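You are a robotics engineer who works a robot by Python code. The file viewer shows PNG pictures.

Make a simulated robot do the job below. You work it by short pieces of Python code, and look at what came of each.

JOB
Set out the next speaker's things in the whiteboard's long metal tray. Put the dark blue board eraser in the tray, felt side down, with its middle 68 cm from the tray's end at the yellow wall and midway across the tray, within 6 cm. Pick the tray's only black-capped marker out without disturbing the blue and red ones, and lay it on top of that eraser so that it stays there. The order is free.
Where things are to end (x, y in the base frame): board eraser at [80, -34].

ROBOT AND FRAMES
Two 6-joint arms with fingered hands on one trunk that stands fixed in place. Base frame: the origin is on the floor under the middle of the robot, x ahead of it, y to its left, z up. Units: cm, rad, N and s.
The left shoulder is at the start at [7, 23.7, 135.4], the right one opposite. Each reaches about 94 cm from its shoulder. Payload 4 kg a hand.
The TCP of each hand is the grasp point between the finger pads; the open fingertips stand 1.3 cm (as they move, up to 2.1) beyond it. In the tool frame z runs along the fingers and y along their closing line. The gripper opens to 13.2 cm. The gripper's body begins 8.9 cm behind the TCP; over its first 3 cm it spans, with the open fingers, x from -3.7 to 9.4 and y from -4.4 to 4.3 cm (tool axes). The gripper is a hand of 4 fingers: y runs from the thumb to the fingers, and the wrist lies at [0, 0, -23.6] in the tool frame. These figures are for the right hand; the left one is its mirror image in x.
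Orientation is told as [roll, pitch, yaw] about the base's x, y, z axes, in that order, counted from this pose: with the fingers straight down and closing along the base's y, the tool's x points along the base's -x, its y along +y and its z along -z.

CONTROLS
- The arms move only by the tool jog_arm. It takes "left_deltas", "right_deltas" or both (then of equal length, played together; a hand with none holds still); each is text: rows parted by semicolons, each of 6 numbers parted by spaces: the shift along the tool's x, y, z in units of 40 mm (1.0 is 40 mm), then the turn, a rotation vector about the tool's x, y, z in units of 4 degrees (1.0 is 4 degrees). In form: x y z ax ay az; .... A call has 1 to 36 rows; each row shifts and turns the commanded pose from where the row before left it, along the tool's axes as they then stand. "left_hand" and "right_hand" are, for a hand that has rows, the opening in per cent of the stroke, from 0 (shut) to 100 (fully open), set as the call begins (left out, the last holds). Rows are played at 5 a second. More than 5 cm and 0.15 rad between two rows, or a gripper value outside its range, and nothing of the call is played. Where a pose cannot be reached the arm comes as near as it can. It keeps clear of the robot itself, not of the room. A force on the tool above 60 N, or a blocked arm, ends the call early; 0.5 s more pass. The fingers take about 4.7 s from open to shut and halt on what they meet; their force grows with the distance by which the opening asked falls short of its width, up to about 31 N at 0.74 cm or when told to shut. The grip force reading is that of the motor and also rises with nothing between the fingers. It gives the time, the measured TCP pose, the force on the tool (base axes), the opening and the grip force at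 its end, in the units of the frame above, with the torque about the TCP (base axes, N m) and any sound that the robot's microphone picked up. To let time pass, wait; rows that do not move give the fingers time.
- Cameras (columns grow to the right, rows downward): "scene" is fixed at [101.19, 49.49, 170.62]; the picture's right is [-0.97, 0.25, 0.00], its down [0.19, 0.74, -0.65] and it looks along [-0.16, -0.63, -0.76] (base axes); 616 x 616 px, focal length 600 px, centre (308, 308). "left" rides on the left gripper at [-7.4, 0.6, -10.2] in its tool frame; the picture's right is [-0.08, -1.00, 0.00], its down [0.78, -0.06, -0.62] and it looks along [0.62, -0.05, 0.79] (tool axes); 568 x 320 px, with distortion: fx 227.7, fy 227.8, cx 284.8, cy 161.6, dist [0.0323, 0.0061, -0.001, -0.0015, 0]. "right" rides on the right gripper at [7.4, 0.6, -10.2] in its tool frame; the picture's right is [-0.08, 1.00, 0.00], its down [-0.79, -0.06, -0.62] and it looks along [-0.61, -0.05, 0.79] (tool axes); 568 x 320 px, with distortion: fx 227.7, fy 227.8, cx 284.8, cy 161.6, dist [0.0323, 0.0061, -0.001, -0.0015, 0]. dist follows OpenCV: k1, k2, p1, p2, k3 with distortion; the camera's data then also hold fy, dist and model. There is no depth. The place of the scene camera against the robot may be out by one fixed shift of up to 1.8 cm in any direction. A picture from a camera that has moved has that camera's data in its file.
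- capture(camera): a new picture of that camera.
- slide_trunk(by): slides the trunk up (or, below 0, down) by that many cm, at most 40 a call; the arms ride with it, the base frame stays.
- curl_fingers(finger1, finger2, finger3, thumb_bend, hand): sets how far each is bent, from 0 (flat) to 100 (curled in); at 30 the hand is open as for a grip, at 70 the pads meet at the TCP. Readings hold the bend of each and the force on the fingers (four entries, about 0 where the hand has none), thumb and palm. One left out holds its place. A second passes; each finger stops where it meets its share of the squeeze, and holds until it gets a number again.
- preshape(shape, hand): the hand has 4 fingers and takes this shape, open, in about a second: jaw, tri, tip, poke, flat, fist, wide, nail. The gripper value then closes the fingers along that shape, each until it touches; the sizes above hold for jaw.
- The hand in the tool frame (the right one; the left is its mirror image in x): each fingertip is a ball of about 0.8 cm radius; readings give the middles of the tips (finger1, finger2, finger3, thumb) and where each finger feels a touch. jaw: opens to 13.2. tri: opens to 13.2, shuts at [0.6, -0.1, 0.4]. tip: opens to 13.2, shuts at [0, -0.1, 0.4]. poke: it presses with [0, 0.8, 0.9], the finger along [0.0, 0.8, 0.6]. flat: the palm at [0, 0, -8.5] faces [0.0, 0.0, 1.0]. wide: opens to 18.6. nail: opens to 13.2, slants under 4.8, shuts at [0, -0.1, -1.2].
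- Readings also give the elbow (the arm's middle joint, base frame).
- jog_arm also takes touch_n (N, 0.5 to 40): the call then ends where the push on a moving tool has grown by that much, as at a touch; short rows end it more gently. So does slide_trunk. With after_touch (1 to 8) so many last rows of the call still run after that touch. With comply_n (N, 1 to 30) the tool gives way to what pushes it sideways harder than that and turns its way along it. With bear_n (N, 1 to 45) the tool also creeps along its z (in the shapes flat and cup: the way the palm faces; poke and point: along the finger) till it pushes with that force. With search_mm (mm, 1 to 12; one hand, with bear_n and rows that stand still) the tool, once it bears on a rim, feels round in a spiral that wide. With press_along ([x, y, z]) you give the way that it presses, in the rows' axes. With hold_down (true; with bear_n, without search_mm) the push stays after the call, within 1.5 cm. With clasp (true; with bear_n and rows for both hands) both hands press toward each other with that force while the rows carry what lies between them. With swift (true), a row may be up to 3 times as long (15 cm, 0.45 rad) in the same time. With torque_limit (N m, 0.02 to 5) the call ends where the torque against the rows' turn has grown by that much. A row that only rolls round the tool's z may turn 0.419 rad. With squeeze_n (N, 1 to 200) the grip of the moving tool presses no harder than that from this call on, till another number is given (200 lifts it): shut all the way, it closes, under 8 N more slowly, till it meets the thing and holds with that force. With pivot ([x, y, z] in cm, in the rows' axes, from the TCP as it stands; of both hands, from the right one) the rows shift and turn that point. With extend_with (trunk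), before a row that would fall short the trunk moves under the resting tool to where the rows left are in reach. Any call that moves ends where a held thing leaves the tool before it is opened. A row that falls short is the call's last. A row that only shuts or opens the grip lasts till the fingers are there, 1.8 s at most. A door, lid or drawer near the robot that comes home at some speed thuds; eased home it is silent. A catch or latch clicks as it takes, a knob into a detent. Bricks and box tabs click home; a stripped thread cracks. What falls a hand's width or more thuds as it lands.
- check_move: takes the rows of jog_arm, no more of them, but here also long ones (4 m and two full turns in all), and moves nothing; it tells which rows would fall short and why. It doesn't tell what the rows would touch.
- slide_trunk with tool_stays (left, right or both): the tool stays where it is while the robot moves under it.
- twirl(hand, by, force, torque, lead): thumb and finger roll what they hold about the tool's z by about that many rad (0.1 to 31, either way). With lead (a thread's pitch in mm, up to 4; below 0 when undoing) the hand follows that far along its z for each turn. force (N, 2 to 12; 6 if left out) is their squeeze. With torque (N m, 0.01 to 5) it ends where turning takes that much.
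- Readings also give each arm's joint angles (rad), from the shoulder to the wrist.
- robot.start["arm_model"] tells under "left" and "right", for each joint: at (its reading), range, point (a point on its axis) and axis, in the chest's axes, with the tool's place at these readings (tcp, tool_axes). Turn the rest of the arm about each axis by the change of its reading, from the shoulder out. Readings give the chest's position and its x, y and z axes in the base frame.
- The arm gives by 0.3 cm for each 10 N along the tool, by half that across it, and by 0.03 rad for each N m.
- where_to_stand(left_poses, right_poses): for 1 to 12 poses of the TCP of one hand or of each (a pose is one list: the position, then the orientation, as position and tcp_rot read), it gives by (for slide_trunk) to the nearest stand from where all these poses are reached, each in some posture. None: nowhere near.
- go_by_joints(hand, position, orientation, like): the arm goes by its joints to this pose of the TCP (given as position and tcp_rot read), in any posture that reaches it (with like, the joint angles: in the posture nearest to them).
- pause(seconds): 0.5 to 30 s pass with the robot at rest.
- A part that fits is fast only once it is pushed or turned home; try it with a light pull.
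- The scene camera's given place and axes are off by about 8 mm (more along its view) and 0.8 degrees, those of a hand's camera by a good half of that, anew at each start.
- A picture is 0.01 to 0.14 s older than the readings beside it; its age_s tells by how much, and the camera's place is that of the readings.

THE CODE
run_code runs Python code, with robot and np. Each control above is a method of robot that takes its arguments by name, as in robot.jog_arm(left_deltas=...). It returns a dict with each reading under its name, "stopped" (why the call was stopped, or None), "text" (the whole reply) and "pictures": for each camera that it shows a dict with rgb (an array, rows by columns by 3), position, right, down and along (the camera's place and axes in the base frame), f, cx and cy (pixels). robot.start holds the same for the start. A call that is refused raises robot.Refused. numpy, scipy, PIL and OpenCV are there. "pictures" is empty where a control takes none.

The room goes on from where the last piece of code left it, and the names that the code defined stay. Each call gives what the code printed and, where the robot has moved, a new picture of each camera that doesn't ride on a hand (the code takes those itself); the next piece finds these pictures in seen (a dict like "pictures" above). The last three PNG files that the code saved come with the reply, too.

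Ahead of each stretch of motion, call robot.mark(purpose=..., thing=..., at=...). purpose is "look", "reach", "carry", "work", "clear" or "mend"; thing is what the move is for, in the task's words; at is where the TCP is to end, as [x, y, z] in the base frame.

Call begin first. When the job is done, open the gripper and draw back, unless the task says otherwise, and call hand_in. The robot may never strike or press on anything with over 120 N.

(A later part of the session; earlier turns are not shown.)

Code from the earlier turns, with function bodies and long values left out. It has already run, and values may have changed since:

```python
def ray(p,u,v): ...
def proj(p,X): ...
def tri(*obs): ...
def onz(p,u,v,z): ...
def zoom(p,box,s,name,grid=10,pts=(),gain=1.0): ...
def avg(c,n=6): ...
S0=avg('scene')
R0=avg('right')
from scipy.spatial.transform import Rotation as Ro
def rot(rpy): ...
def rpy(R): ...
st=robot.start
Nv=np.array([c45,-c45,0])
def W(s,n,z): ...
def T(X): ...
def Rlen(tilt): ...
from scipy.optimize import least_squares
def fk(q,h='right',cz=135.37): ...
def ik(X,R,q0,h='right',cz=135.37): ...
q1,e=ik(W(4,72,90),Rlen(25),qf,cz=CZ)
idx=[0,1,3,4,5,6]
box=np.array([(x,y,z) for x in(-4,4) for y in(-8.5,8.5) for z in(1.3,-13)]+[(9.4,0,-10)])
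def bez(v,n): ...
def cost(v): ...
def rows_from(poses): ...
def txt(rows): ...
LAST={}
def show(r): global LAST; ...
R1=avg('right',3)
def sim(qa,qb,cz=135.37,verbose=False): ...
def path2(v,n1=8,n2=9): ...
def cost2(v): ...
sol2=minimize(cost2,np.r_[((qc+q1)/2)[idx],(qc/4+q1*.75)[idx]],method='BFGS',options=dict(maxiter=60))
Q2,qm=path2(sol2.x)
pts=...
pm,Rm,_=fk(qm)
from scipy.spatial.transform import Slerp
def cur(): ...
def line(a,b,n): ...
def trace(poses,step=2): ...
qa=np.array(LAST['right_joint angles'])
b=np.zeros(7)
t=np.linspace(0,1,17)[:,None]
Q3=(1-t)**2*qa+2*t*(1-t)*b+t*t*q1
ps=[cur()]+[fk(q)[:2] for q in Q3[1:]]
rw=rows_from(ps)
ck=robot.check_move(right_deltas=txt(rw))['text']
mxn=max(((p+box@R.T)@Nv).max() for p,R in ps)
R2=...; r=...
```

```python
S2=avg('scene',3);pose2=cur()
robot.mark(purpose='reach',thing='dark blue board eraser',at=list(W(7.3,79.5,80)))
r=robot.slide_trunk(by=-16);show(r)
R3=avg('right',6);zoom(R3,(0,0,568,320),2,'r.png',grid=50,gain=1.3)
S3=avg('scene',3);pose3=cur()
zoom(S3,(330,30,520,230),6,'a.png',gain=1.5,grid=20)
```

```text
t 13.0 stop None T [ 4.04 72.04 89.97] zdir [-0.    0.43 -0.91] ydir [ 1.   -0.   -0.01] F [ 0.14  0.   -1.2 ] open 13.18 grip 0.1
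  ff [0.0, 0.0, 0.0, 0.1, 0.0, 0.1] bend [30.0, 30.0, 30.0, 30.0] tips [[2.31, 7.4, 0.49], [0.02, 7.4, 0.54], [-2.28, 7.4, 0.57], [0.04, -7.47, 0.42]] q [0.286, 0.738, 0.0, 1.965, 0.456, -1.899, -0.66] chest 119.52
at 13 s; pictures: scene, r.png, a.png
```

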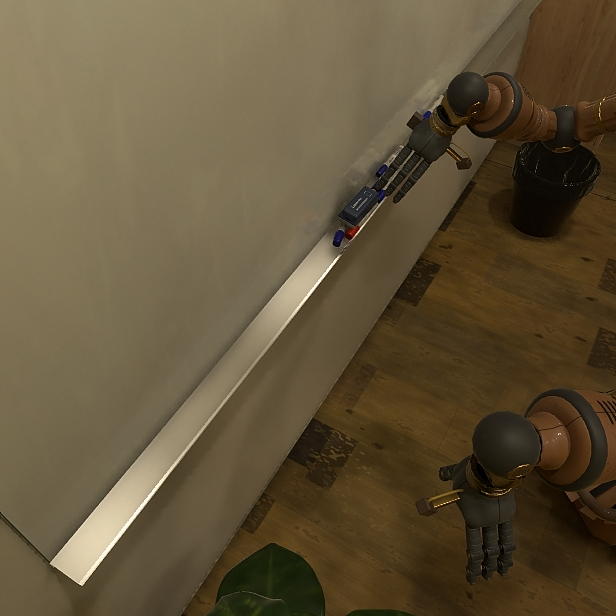

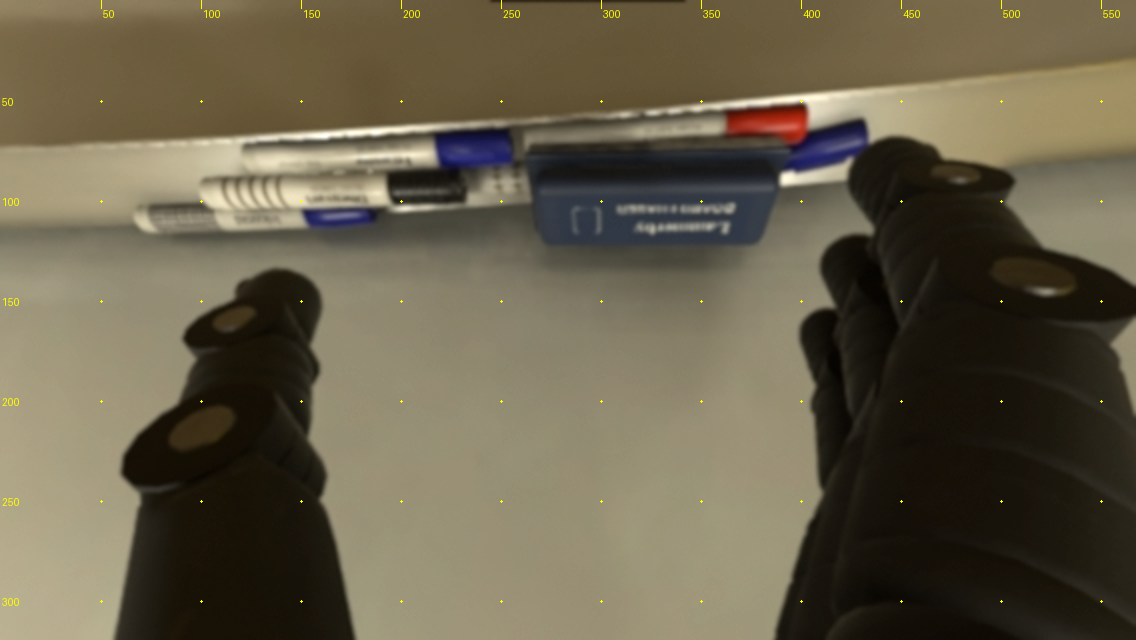

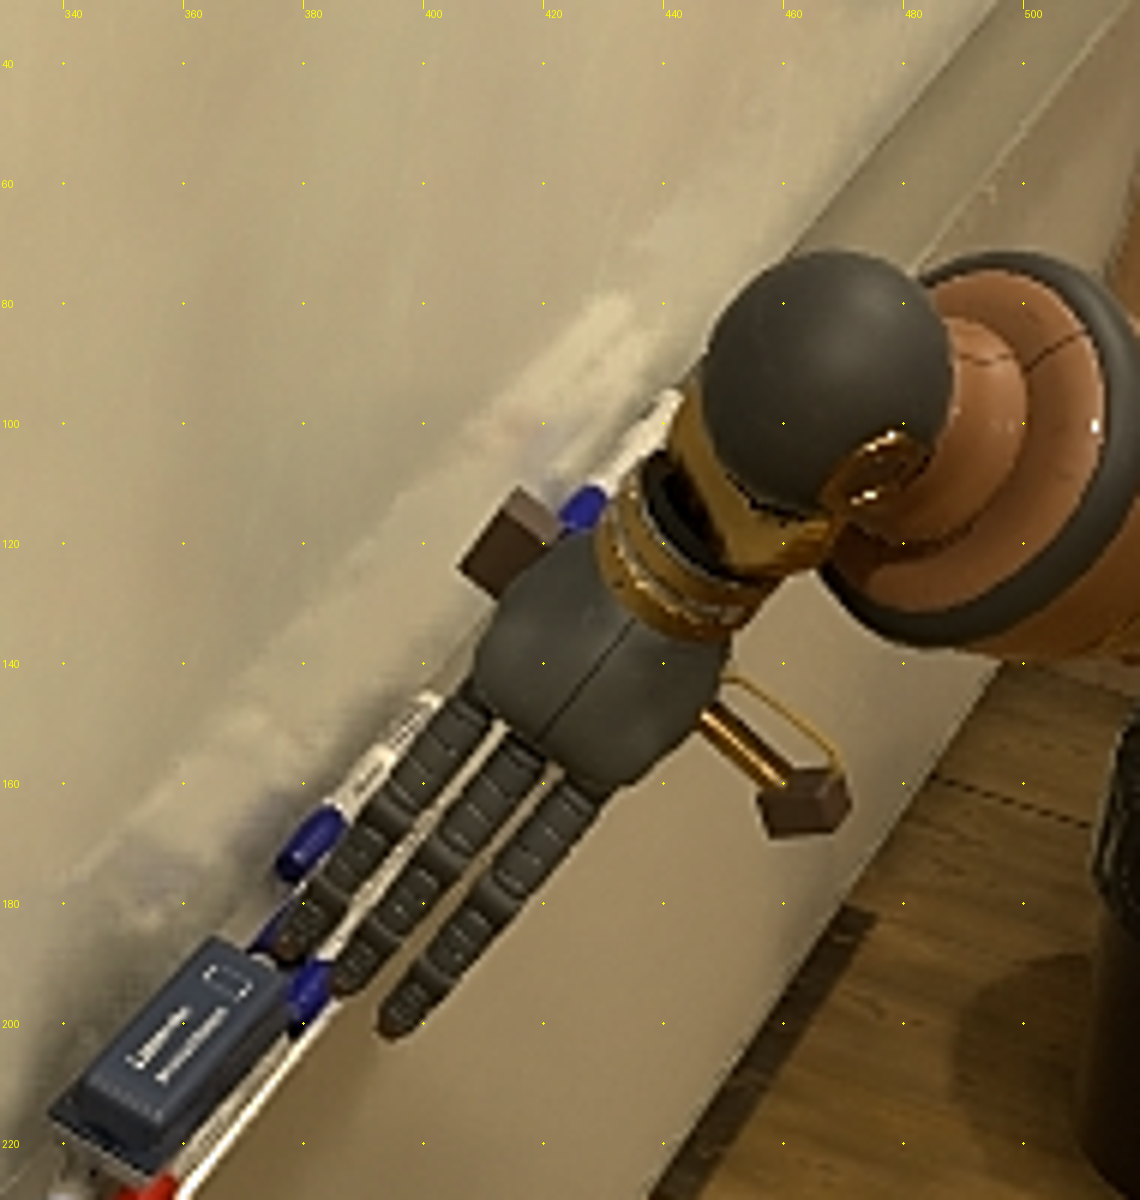

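```python
zoom(R3,(240,35,440,135),7,'a.png',gain=1.7)
zoom(R3,(55,50,275,130),7,'b.png',gain=1.3)
zoom(R2,(100,0,380,50),5,'c.png',gain=1.3)
```

```text
at 13 s; pictures: a.png, b.png, c.png
```

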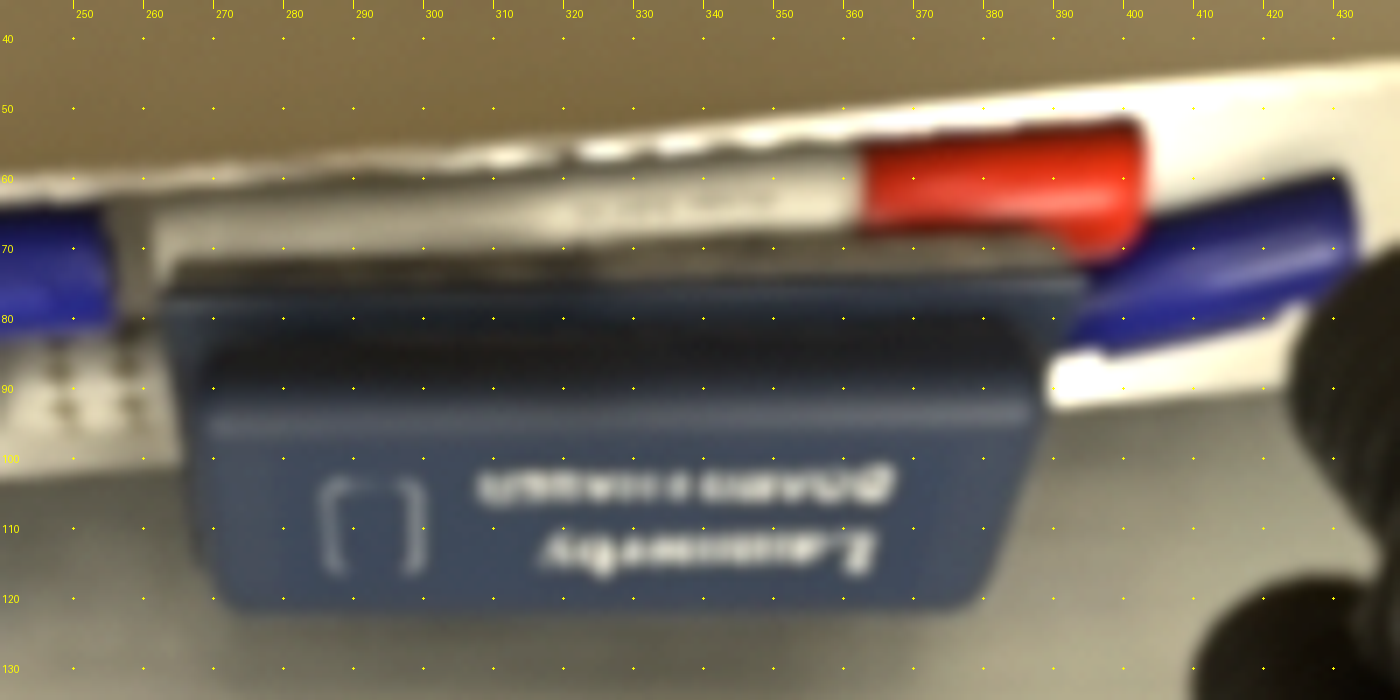

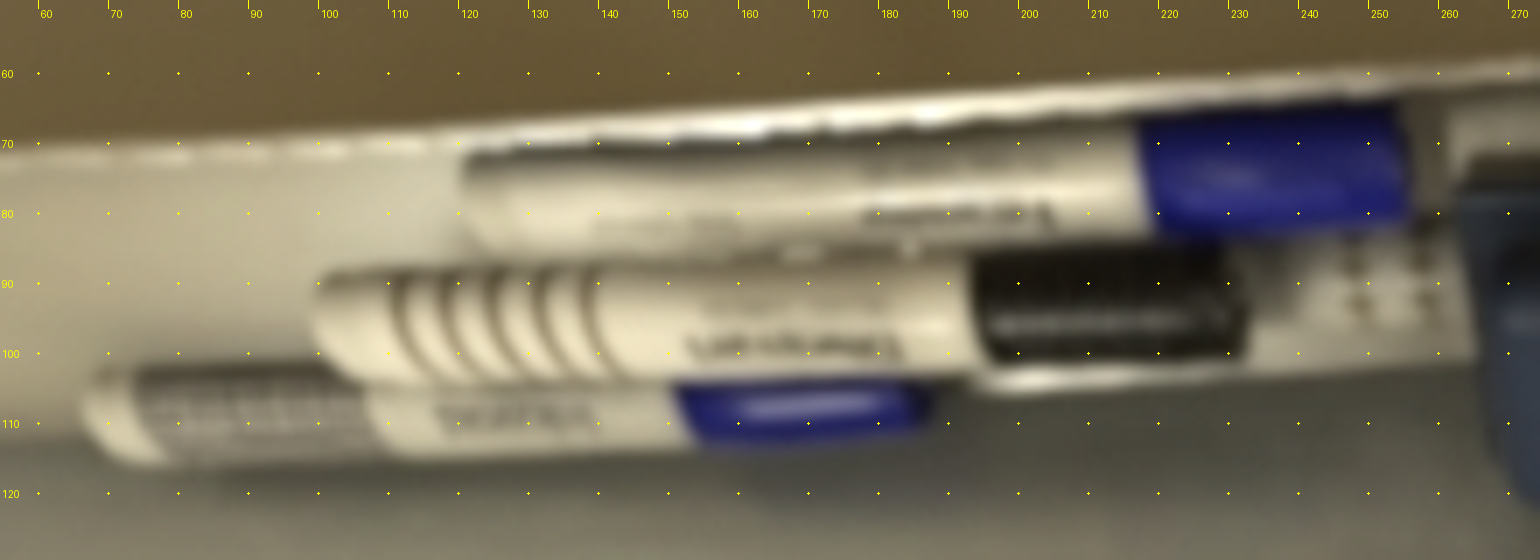

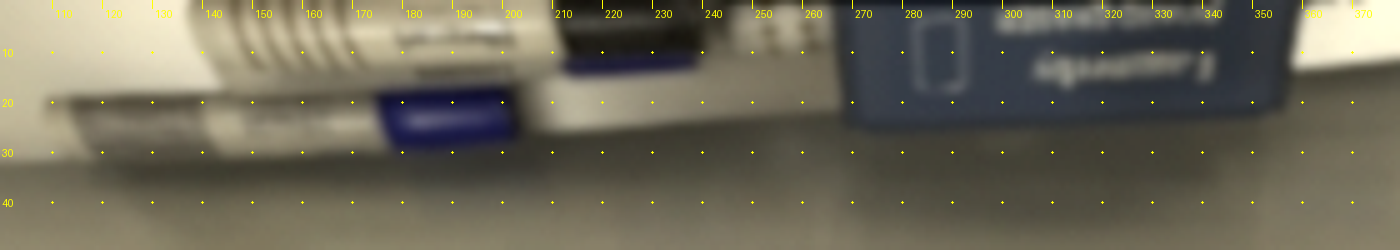

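```python
zoom(R1,(110,55,270,150),8,'a.png',gain=1.7)
zoom(R1,(0,90,160,195),8,'b.png',gain=1.2)
```

```text
at 13 s; pictures: a.png, b.png
```

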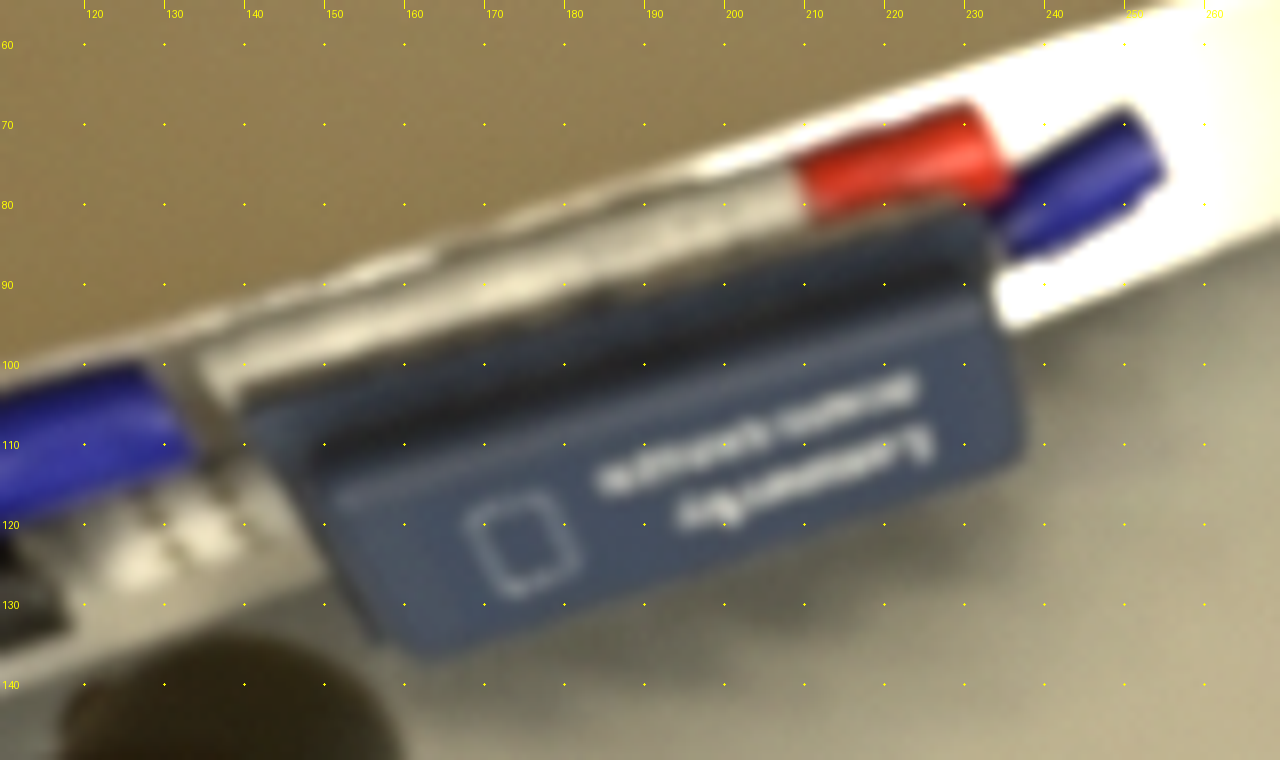

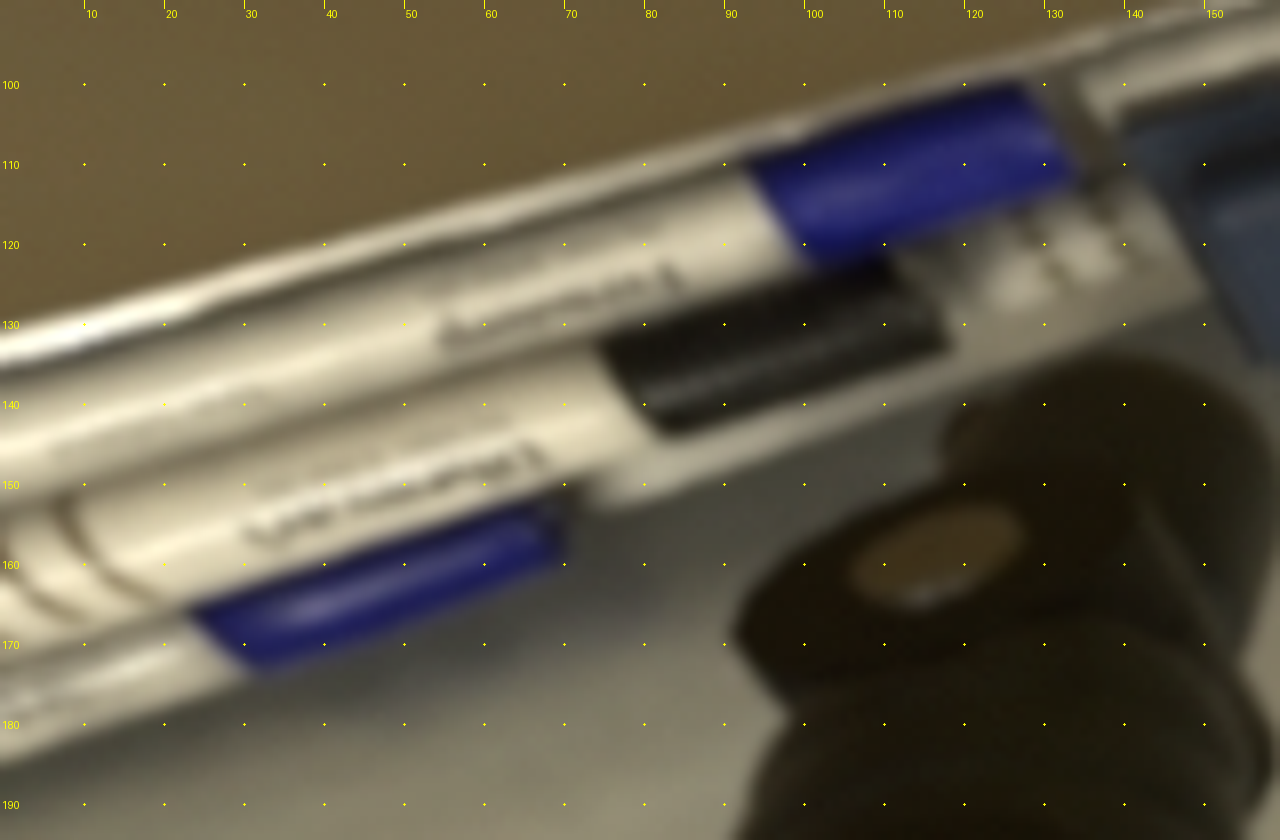

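```python
V={'S':S0,'R0':R0,'R1':R1,'R2':R2,'R3':R3}
OBS={
'logo':{'S':(367.3,193.2),'R0':(213.3,202),'R1':(174.8,122.6),'R2':(287.7,10.2),'R3':(292.8,109.7)},
'logo_bl':{'S':(365.5,190.3),'R1':(173,129.5),'R2':(283.3,18),'R3':(287,116.5)},
'logo_br':{'S':(363.3,192.7),'R1':(182,126.5),'R2':(292.7,17.6),'R3':(299.5,116.3)},
'L':{'S':(352,206.5),'R0':(243.5,222.3),'R1':(225,110),'R2':(341,13),'R3':(362.7,113.5)},
'B':{'S':(356.5,209),'R0':(247,217.7),'R1':(222.5,102.8),'R3':(365,103.7)},
'plate_fr_right':{'R0':(208.5,177.5),'R1':(139.5,106),'R3':(262.5,77)},
'plate_fr_left':{'S':(355,224.5),'R1':(231.5,81),'R3':(395,74.5)},
'plate_bk_right':{'R0':(194.5,196),'R1':(156,135),'R2':(268,24.5),'R3':(267,114)},
'plate_bk_left':{'S':(337.5,215),'R2':(356.5,21.5)},
'top_bk_right':{'S':(365,185.3),'R0':(197,201.5),'R1':(161,138),'R3':(271,122.3)},
'top_bk_left':{'S':(343.3,209.5),'R0':(247.5,229.5),'R1':(238,112),'R3':(379,121.5)},
'top_fr_right':{'S':(377.5,192.5),'R0':(207,187.8),'R1':(149.5,116.5),'R3':(268,95)},
'top_fr_left':{'S':(356,217),'R0':(258.5,218),'R1':(233,91.5),'R3':(388.5,92.5)},
'blackcap':{'S':(380.5,184),'R0':(173.5,167.5),'R1':(97,132.3),'R3':(212.3,93)},
'blacktext':{'S':(390.3,171.5),'R1':(49.5,151.5),'R2':(190.5,6.3),'R3':(168,99)},
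'blacktail':{'S':(401.5,160),'R0':(95,127),'R2':(138,3),'R3':(103,96.5)},
'bluecap front':{'S':(381,195.5),'R0':(195,168),'R1':(113.5,111),'R3':(236.5,73.7)},
'fronttext':{'S':(389.2,183.5),'R1':(69.5,127.5),'R3':(191.5,80.3)},
'fronttail':{'S':(401,171),'R0':(124,129),'R3':(123.5,79)},
'greytail':{'S':(401,147.5),'R0':(43.5,110.5),'R2':(111.5,24.5),'R3':(70.5,109)},
'backcap':{'S':(381.3,170),'R2':(189.5,23)},
'redcap':{'S':(352,231.5),'R0':(261,204),'R1':(222,76),'R3':(382,62.5)},
'bluecapL':{'S':(338,237.5),'R0':(270,215),'R1':(243.5,77.5),'R3':(413,73.5)},
}
def corr(p,v):
    q=dict(p);B=np.c_[p['right'],p['down'],p['along']]
    q['position']=p['position']+B@v[:3];B2=B@Ro.from_rotvec(np.radians(v[3:6])).as_matrix()
    q['right'],q['down'],q['along']=B2.T;return q
tipsT=np.array(st['right_fingertips'])
KN=[(pose3[0]+pose3[1]@tipsT[i],uv) for i,uv in[(0,(395.5,199.5)),(1,(386.5,192.6)),(2,(377.3,186.2))]]
KN+=[(pts[4+i],uv) for i,uv in[(0,(531,174)),(1,(520,176)),(2,(509.5,178)),(3,(486.5,132.5))]]
KN+=[(pts[i],uv) for i,uv in[(0,(499,538.5)),(1,(516.5,533.5)),(2,(534.5,528.5)),(3,(464.5,424))]]
def BA(OBS,V):
    names=list(OBS)
    X0=np.array([tri(*[(V[c],*uv) for c,uv in OBS[k].items()])[0] for k in names])
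    def f(v):
        C={c:corr(V[c],v[:6] if c[0]=='S' else v[6:12]) for c in V};X=v[12:].reshape(-1,3);res=[]
        for k,x in zip(names,X):
            for c,uv in OBS[k].items(): res+=list((proj(C[c],x)-uv)/(0.6 if c[0]=='S' else 0.8))
        for x,uv in KN: res+=list((proj(C['S'],x)-uv)/1.2)
        return np.r_[res,v[:3]/1.3,v[3:6]/.7,v[6:9]/.4,v[9:12]/.45]
    s=least_squares(f,np.r_[np.zeros(12),X0.ravel()],loss='soft_l1')
    print('cams',s.x[:12],'rms',np.sqrt((s.fun**2).mean()))
    return s.x[:6],s.x[6:12],dict(zip(names,s.x[12:].reshape(-1,3)))
cS,cR,XX=BA(OBS,V)
for k in XX: print(k,T(XX[k]))
```

```text
Traceback (most recent call last):
  File "code18", line 34, in <module>
    KN+=[(pts[4+i],uv) for i,uv in[(0,(531,174)),(1,(520,176)),(2,(509.5,178)),(3,(486.5,132.5))]]
          ~~~^^^^^
IndexError: index 7 is out of bounds for axis 0 with size 7
at 13 s; pictures: none, as the robot has not moved
```

```python
fp=[]
for h in('left','right'):
    fp+=[np.array(st[h+'_position'])+rot(st[h+'_tcp_rot'])@np.array(t) for t in st[h+'_fingertips']]
KN=KN[:3]
KN+=[(fp[4+i],uv) for i,uv in[(0,(531,174)),(1,(520,176)),(2,(509.5,178)),(3,(486.5,132.5))]]
KN+=[(fp[i],uv) for i,uv in[(0,(499,538.5)),(1,(516.5,533.5)),(2,(534.5,528.5)),(3,(464.5,424))]]
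def BA(OBS,V):
    names=list(OBS)
    X0=np.array([tri(*[(V[c],*uv) for c,uv in OBS[k].items()])[0] for k in names])
    def f(v):
        C={c:corr(V[c],v[:6] if c[0]=='S' else v[6:12]) for c in V};X=v[12:].reshape(-1,3);res=[]
        for k,x in zip(names,X):
            for c,uv in OBS[k].items(): res+=list((proj(C[c],x)-uv)/(0.6 if c[0]=='S' else 0.8))
        for x,uv in KN: res+=list((proj(C['S'],x)-uv)/1.2)
        return np.r_[res,v[:3]/1.3,v[3:6]/.7,v[6:9]/.4,v[9:12]/.45]
    s=least_squares(f,np.r_[np.zeros(12),X0.ravel()],loss='soft_l1')
    print('cams',s.x[:12],'rms',np.sqrt((s.fun**2).mean()))
    return s.x[:6],s.x[6:12],dict(zip(names,s.x[12:].reshape(-1,3)))
cS,cR,XX=BA(OBS,V)
for k in XX: print(k,T(XX[k]))
C={c:corr(V[c],cS if c[0]=='S' else cR) for c in V}
# tray back edge as (n,z) lines from each view
for c,uv in[('S',(320,239)),('S',(49.5,563)),('R0',(299,239.5)),('R0',(0,91.5)),('R1',(240,94.5)),('R2',(240,23.5)),('R2',(370,12.3)),('R3',(250,102)),('R3',(410,91.5))]:
    print('back',c,[T(onz(C[c],*uv,z))[1].round(2) for z in(75,75.5,76,76.5)])
for c,uv in[('S',(341.5,254.5)),('S',(82,585.5)),('R0',(299,217.5)),('R0',(0,53)),('R1',(240,60.5)),('R3',(250,59.3)),('R3',(410,45.5))]:
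    print('front',c,[T(onz(C[c],*uv,z))[1].round(2) for z in(75,75.5,76,76.5)])
```

```text
cams [ 0.49  0.66  0.08 -0.05  0.14 -0.05  0.09  0.42  1.08 -0.11 -0.   -0.14] rms 0.5342556854886745
logo [ 4.62 79.74 81.58]
logo_bl [ 4.03 80.54 81.76]
logo_br [ 5.24 80.51 81.86]
L [11.33 80.25 82.21]
B [11.26 79.07 81.96]
plate_fr_right [ 1.88 78.09 78.7 ]
plate_fr_left [13.95 77.87 79.91]
plate_bk_right [ 1.8  82.42 79.85]
plate_bk_left [13.99 82.43 80.83]
top_bk_right [ 2.28 81.45 81.61]
top_bk_left [13.18 81.48 82.31]
top_fr_right [ 2.36 78.16 80.9 ]
top_fr_left [13.18 78.22 81.55]
blackcap [-3.68 79.99 78.53]
blacktext [-8.09 79.61 79.47]
blacktail [-15.34  79.77  78.39]
bluecap front [-0.84 78.43 77.71]
fronttext [-5.36 78.47 78.18]
fronttail [-12.45  78.51  77.43]
greytail [-21.65  82.65  77.34]
backcap [-9.95 82.8  77.65]
redcap [13.63 78.7  77.33]
bluecapL [17.2  80.3  77.43]
back S [np.float64(84.9), np.float64(84.64), np.float64(84.38), np.float64(84.13)]
back S [np.float64(84.81), np.float64(84.55), np.float64(84.29), np.float64(84.03)]
back R0 [np.float64(85.55), np.float64(85.0), np.float64(84.45), np.float64(83.9)]
back R0 [np.float64(85.73), np.float64(85.18), np.float64(84.63), np.float64(84.07)]
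back R1 [np.float64(85.67), np.float64(85.17), np.float64(84.67), np.float64(84.17)]
back R2 [np.float64(85.01), np.float64(84.7), np.float64(84.4), np.float64(84.09)]
back R2 [np.float64(85.02), np.float64(84.71), np.float64(84.4), np.float64(84.09)]
back R3 [np.float64(85.59), np.float64(85.03), np.float64(84.47), np.float64(83.92)]
back R3 [np.float64(85.69), np.float64(85.13), np.float64(84.57), np.float64(84.01)]
front S [np.float64(78.22), np.float64(77.99), np.float64(77.77), np.float64(77.55)]
front S [np.float64(78.21), np.float64(77.99), np.float64(77.77), np.float64(77.55)]
front R0 [np.float64(79.11), np.float64(78.66), np.float64(78.21), np.float64(77.75)]
front R0 [np.float64(79.29), np.float64(78.84), np.float64(78.38), np.float64(77.93)]
front R1 [np.float64(78.96), np.float64(78.57), np.float64(78.18), np.float64(77.8)]
front R3 [np.float64(79.02), np.float64(78.61), np.float64(78.21), np.float64(77.81)]
front R3 [np.float64(78.92), np.float64(78.52), np.float64(78.12), np.float64(77.72)]
at 13 s; pictures: none, as the robot has not moved
```

```python
def Rax(yT,tilt):
    y=W(*yT);y=y/np.linalg.norm(y);z=Rlen(tilt)[:,2];z=z-y*(z@y);z/=np.linalg.norm(z);return np.c_[np.cross(y,z),y,z]
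def curve(a,ctrl,b,n,ease=True):
    sl=Slerp([0,1],Ro.from_matrix([a[1],b[1]]));Pn=[a[0]]+list(ctrl)+[b[0]];out=[]
    for u in np.linspace(0,1,n+1):
        t=0.35*u+0.65*(3*u*u-2*u**3) if ease else u
        t=min(max(t,0),1);q=[np.array(x) for x in Pn]
        while len(q)>1: q=[q[i]*(1-t)+q[i+1]*t for i in range(len(q)-1)]
        out.append((q[0],sl(t).as_matrix()))
    return out
def go(ps,extra=0,**kw):
    rw=rows_from(ps)
    if extra: rw=np.r_[rw,np.zeros((extra,6))]
    ck=robot.check_move(right_deltas=txt(rw))['text']
    if not ck.startswith('every row'): print('NOT RUN',ck);return None
    r=robot.jog_arm(right_deltas=txt(rw),**kw);show(r);return r
def tips():
    p,R=cur();return [p+R@np.array(t) for t in LAST['right_fingertips']]
def hand(n=4): return corr(avg('right',n),cR)
Rg=Rax((1,0,0.066),34)
ballE=W(7.81,80.02,80.8);Pg=ballE-0.47*Rg[:,2]
print(T(Pg))
robot.mark(purpose='reach',thing='dark blue board eraser',at=list(Pg))
r=robot.preshape(shape='tip',hand='right');show(r)
go(curve(cur(),[Pg-8*Rg[:,2]],(Pg-3.5*Rg[:,2],Rg),8))
R4=avg('right',4);H=corr(R4,cR)
zoom(H,(0,0,568,320),2,'r.png',grid=50,gain=1.6,pts=tips()+[XX[k] for k in XX]+[ballE+7.43*Rg[:,1],ballE-7.43*Rg[:,1]])
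print([T(t) for t in tips()])
```

```text
[ 7.78 79.76 81.19]
t 13.9 stop None T [ 4.04 72.06 89.87] zdir [-0.    0.42 -0.91] ydir [ 1.   -0.   -0.01] F [-0.57 -0.71 -0.2 ] open 13.19 grip 0.1
  ff [0.0, 0.0, 0.1, 0.0, 0.1, 0.0] bend [3.0, 30.0, 3.0, 28.0] tips [[2.29, 10.07, -1.09], [0.02, 7.4, 0.54], [-2.29, 10.1, -1.18], [0.04, -7.6, 0.41]] q [0.286, 0.738, 0.0, 1.965, 0.456, -1.897, -0.66] chest 119.52
t 15.8 stop None T [ 7.5  77.75 84.18] zdir [ 0.05  0.56 -0.83] ydir [1.   0.01 0.07] F [-0.71 -0.42 -0.1 ] open 13.18 grip 0.1
  ff [0.0, 0.0, 0.1, 0.0, 0.0, 0.0] bend [0.0, 30.0, 0.0, 30.0] tips [[2.27, 10.3, -1.18], [0.02, 7.4, 0.54], [-2.29, 10.27, -1.22], [0.04, -7.6, 0.41]] q [0.271, 0.585, 0.0, 1.78, 0.206, -1.576, -0.73] chest 119.52
   {"right joints allow a turn about the tool's z of": [3.665, -2.269]}
[array([17.8 , 75.27, 84.6 ]), array([14.91, 78.08, 84.23]), array([17.58, 79.02, 87.17]), array([-0.06, 77.91, 83.3 ])]
at 16 s; pictures: scene, r.png
```

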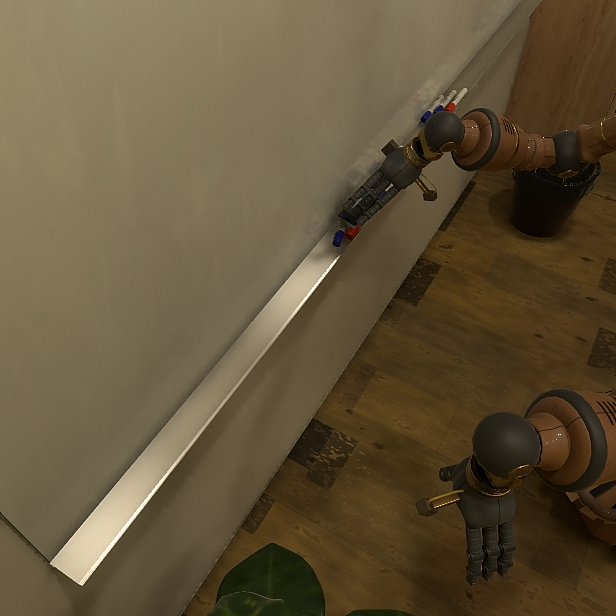

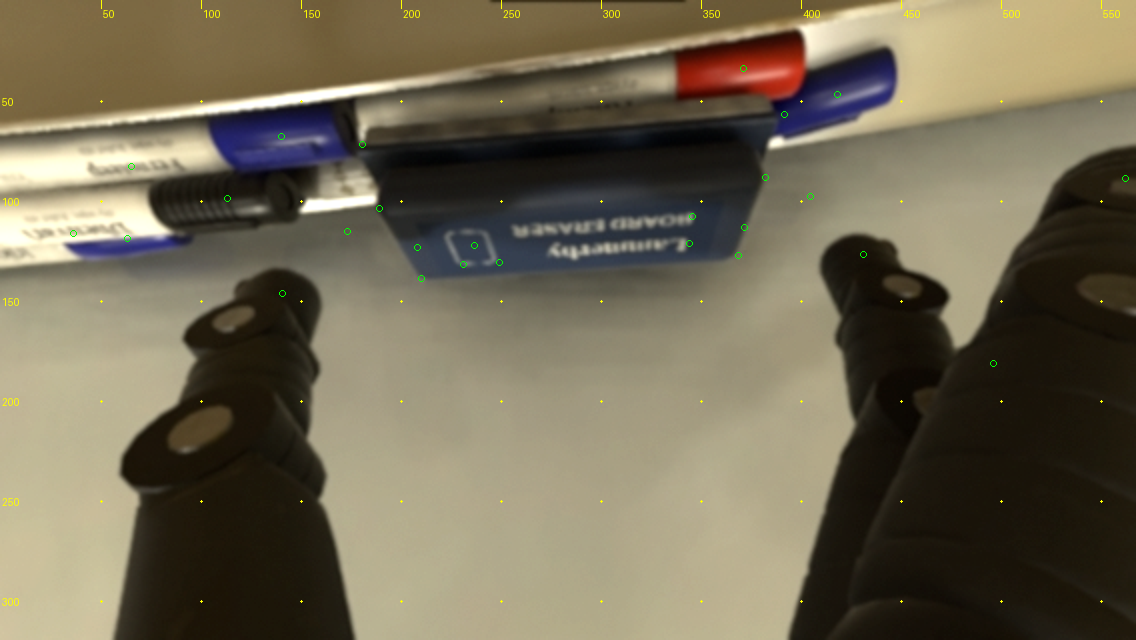

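```python
Pg2=Pg+W(0.03,0,0.0)
go(curve(cur(),[],(Pg2,Rg),6),touch_n=4)
R5=avg('right',4);H=corr(R5,cR)
zoom(H,(0,0,568,320),2,'r.png',grid=50,gain=1.6,pts=tips()+[XX[k] for k in XX])
print([T(t) for t in tips()])
zoom(avg('scene',3),(310,150,420,260),9,'a.png',gain=1.6)
```

```text
t 17.7 stop None T [ 7.82 79.73 81.09] zdir [ 0.05  0.56 -0.83] ydir [1.   0.   0.06] F [ 0.35  0.07 -0.1 ] open 13.18 grip 0.0
  ff [0.0, 0.0, 0.1, 0.0, 0.1, 0.1] bend [0.0, 30.0, 0.0, 30.0] tips [[2.27, 10.3, -1.18], [0.02, 7.4, 0.54], [-2.29, 10.27, -1.22], [0.04, -7.6, 0.41]] q [0.291, 0.545, 0.0, 1.66, 0.171, -1.478, -0.773] chest 119.52
   {"right joints allow a turn about the tool's z of": [3.665, -2.094]}
[array([18.12, 77.2 , 81.44]), array([15.23, 80.02, 81.09]), array([17.93, 80.95, 84.02]), array([ 0.26, 79.92, 80.26])]
at 18 s; pictures: scene, r.png, a.png
```

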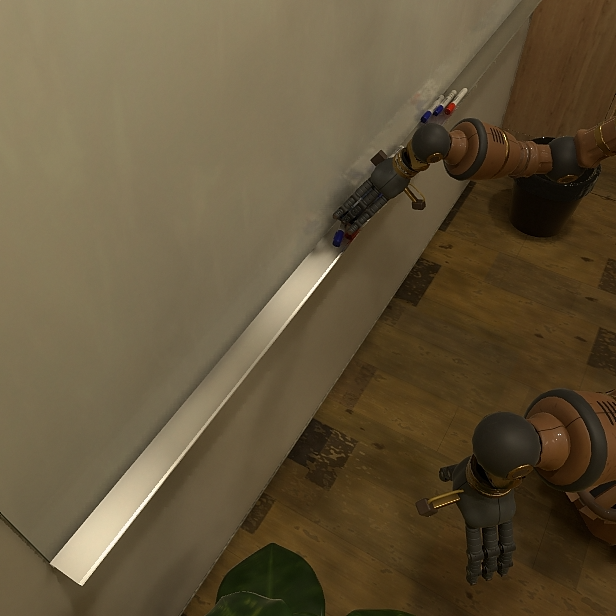

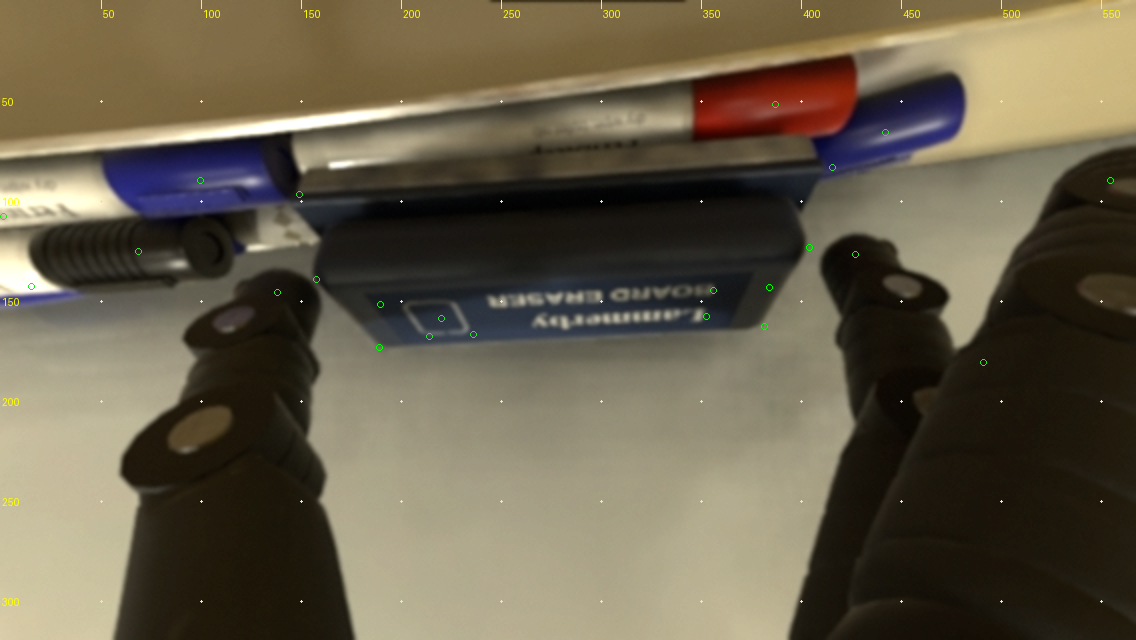

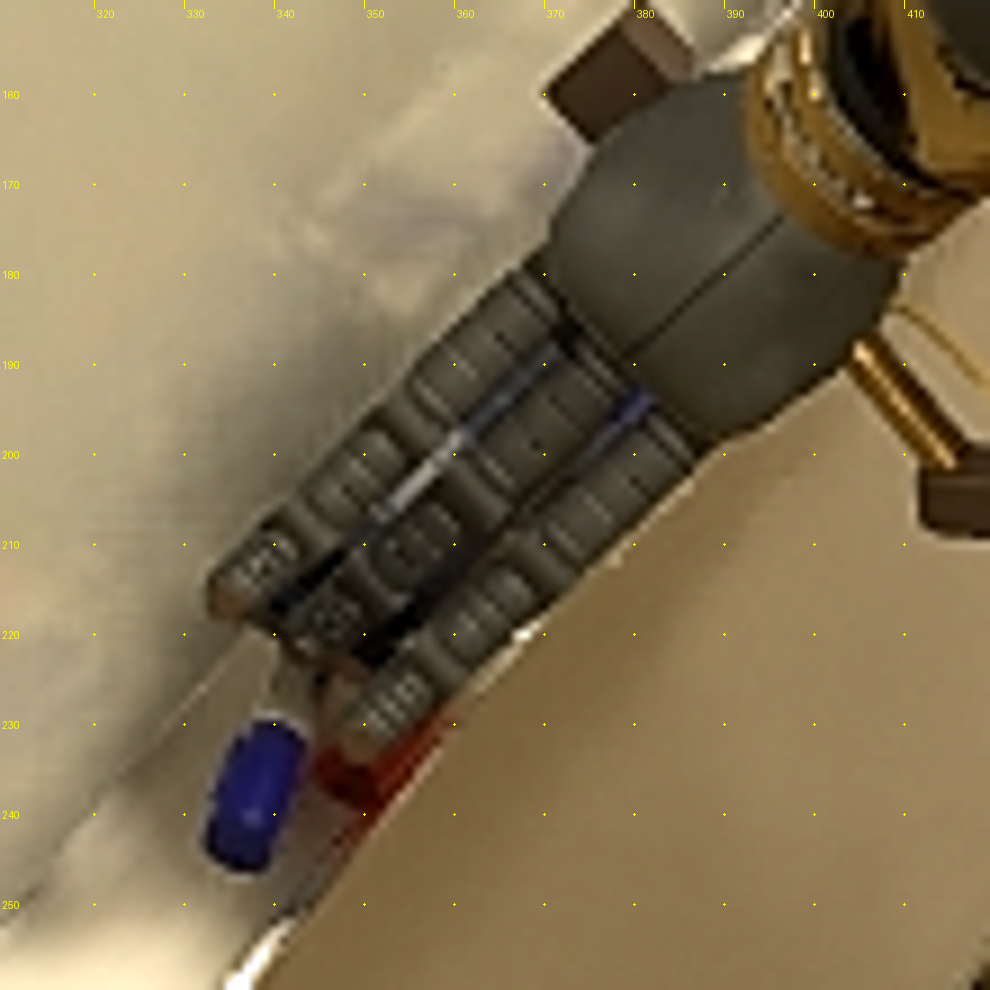

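```python
Z6='0 0 0 0 0 0'
r=robot.jog_arm(right_deltas=Z6,right_hand=70,squeeze_n=10);show(r)
R6=avg('right',4);H=corr(R6,cR)
zoom(H,(0,0,568,320),2,'r.png',grid=50,gain=1.6,pts=tips()+[XX[k] for k in XX])
print([T(t) for t in tips()])
```

```text
t 19.0 stop None T [ 7.81 79.72 81.09] zdir [ 0.05  0.56 -0.83] ydir [ 1.   -0.    0.06] F [-0.57  0.57  0.7 ] open 11.1 grip 10.3
  ff [0.0, 9.0, 0.0, 0.1, 9.1, 0.0] bend [11.0, 38.0, 11.0, 36.0] tips [[2.31, 9.21, -0.45], [0.05, 6.11, 0.63], [-2.23, 9.22, -0.37], [-0.01, -6.46, 0.47]] q [0.29, 0.546, 0.0, 1.662, 0.171, -1.478, -0.773] chest 119.51
   {'left_mean force': [0.17, 0.14, -0.09], 'right_mean force': [0.12, 0.13, 0.0], 'right_touch': [None, [-0.02, 5.62, 0.57], None, [-0.03, -5.77, -0.07]], "right joints allow a turn about the tool's z of": [3.665, -2.094]}
[array([17.06, 77.55, 80.74]), array([13.94, 80.03, 80.92]), array([16.91, 81.35, 83.22]), array([ 1.38, 79.99, 80.31])]
at 19 s; pictures: scene, r.png
```

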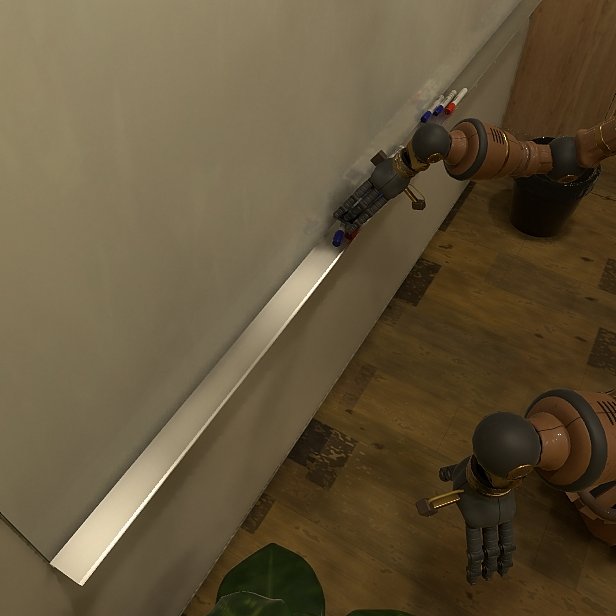

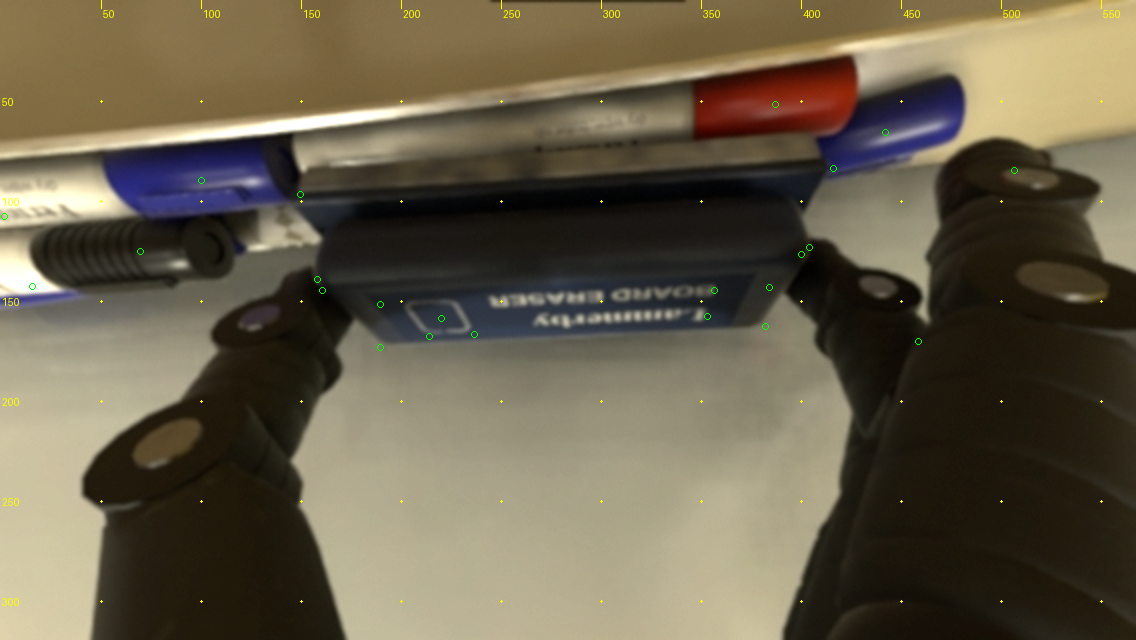

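```python
print('tray end',T(onz(C['S'],49.5,563,76.4)),T(onz(C['S'],80,584,76.4)))
Rp=Rlen(21.5);Pp=W(32.6,80.95,78.3)-0.47*Rp[:,2]
robot.mark(purpose='carry',thing='dark blue board eraser',at=list(Pp))
p0=cur()[0]
ps=curve(cur(),[p0+W(-0.5,-0.8,6),p0+W(6,-0.5,4),Pp+W(-3,0,7)],(Pp+W(0,0,2.0),Rp),20)
print(np.array([T(p) for p,R in ps]))
go(ps)
R7=avg('right',4);H=corr(R7,cR)
zoom(H,(0,0,568,320),2,'r.png',grid=50,gain=1.4,pts=[W(s,n,76.4) for s in(22,25,40,43) for n in(77.8,84.1)])
S7=avg('scene',6)
zoom(S7,(270,135,420,305),7,'a.png',gain=1.4)
```

```text
tray end [100.99  84.09  76.4 ] [100.86  77.99  76.4 ]
[[ 7.81 79.72 81.09]
 [ 7.78 79.65 81.6 ]
 [ 7.82 79.57 82.24]
 [ 7.98 79.48 82.92]
 [ 8.34 79.4  83.59]
 [ 8.96 79.35 84.18]
 [ 9.89 79.33 84.65]
 [11.17 79.35 84.99]
 [12.79 79.41 85.2 ]
 [14.73 79.52 85.27]
 [16.93 79.66 85.23]
 [19.29 79.83 85.08]
 [21.71 80.02 84.82]
 [24.07 80.2  84.47]
 [26.25 80.37 84.03]
 [28.15 80.52 83.51]
 [29.72 80.63 82.93]
 [30.91 80.71 82.31]
 [31.76 80.75 81.71]
 [32.3  80.77 81.17]
 [32.6  80.78 80.74]]
t 23.7 stop None T [32.68 80.83 81.01] zdir [ 0.    0.37 -0.93] ydir [1. 0. 0.] F [0.92 0.92 0.2 ] open 11.36 grip 9.9
  ff [0.1, 8.5, 0.1, 0.0, 8.4, 0.0] bend [26.0, 38.0, 26.0, 34.0] tips [[2.23, 7.79, 0.31], [0.05, 6.11, 0.63], [-2.31, 7.77, 0.27], [-0.01, -6.46, 0.47]] q [1.073, 0.063, 0.0, 0.527, -0.227, -1.319, -0.808] chest 119.4
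   {'right_touch': [None, [-0.05, 5.59, 0.6], None, [0.06, -5.75, 0.22]], "right joints allow a turn about the tool's z of": [3.665, -2.094]}
at 24 s; pictures: scene, r.png, a.png
```

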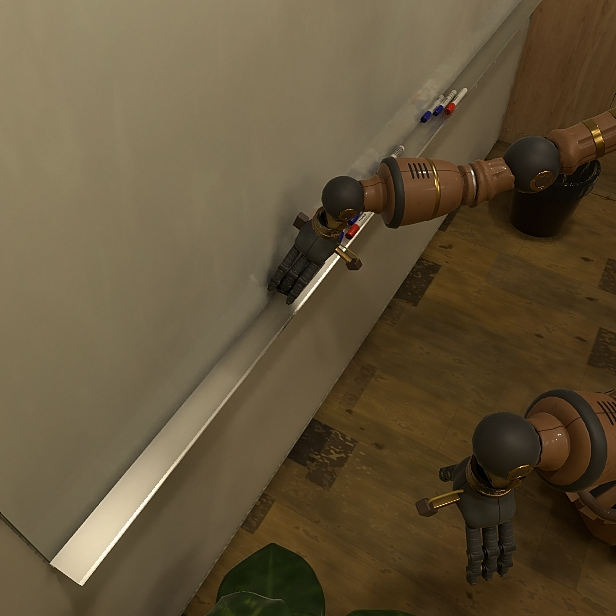

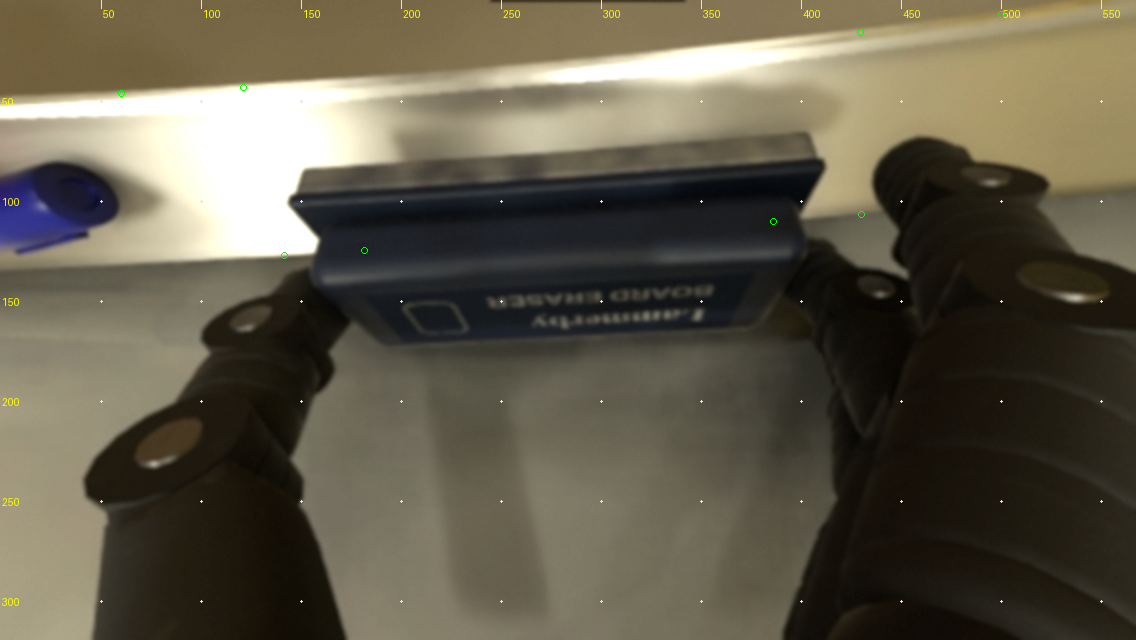

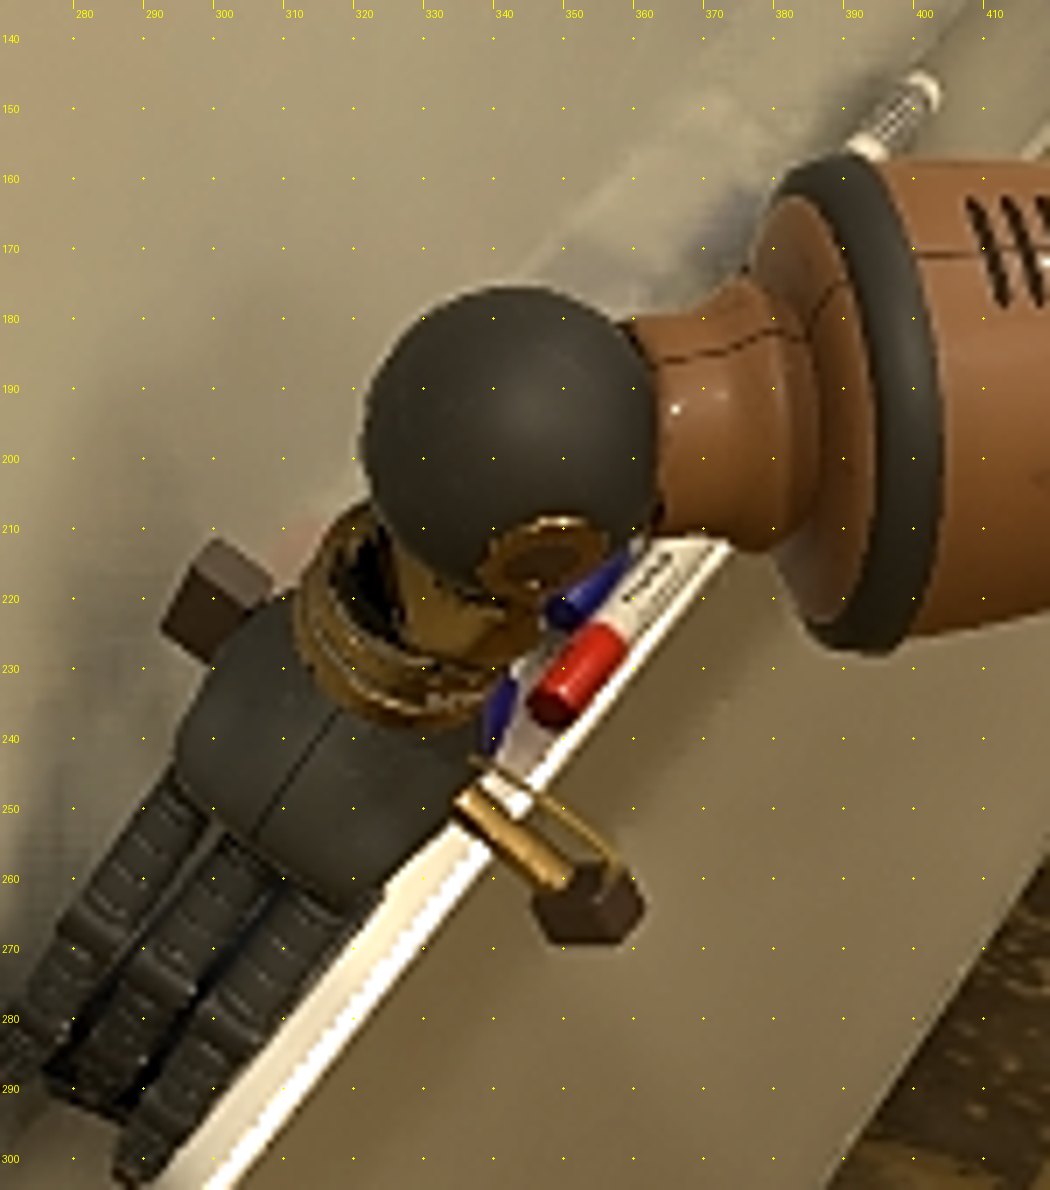

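```python
p0=cur()[0];tg=W(32.8,80.68,78.35)
go(line(cur(),(tg,Rp),11),touch_n=2.0)
R8=avg('right',4);H=corr(R8,cR)
zoom(H,(0,0,568,320),2,'r.png',grid=50,gain=1.4,pts=[W(s,n,76.4) for s in(22,25,40,43) for n in(77.8,84.1)])
print([T(t) for t in tips()])
```

```text
t 26.3 stop stopped in row 10 (right hand): the force on the tool changed by as much as was asked; the commanded pose now lies on the row's line, as far along as the tool got T [32.67 80.89 78.82] zdir [-0.    0.36 -0.93] ydir [ 1.  0. -0.] F [-0.07  0.21  1.2 ] open 11.36 grip 10.3
  ff [0.1, 8.6, 0.0, 0.1, 8.6, 0.0] bend [26.0, 38.0, 26.0, 34.0] tips [[2.23, 7.79, 0.31], [0.05, 6.11, 0.63], [-2.31, 7.77, 0.27], [-0.01, -6.46, 0.47]] q [1.107, 0.061, 0.0, 0.398, -0.236, -1.234, -0.787] chest 119.39
   {'right_touch': [None, [-0.05, 5.65, 0.55], None, [0.0, -5.76, 0.27]], "right joints allow a turn about the tool's z of": [3.665, -2.094], 'stopped in row 10 (right hand)': "the force on the tool changed by as much as was asked; the commanded pose now lies on the row's line, as far along as the tool got"}
[array([40.46, 78.94, 77.7 ]), array([38.78, 81.09, 78.2 ]), array([40.44, 83.16, 79.39]), array([26.21, 81.06, 78.4 ])]
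at 26 s; pictures: scene, r.png
```

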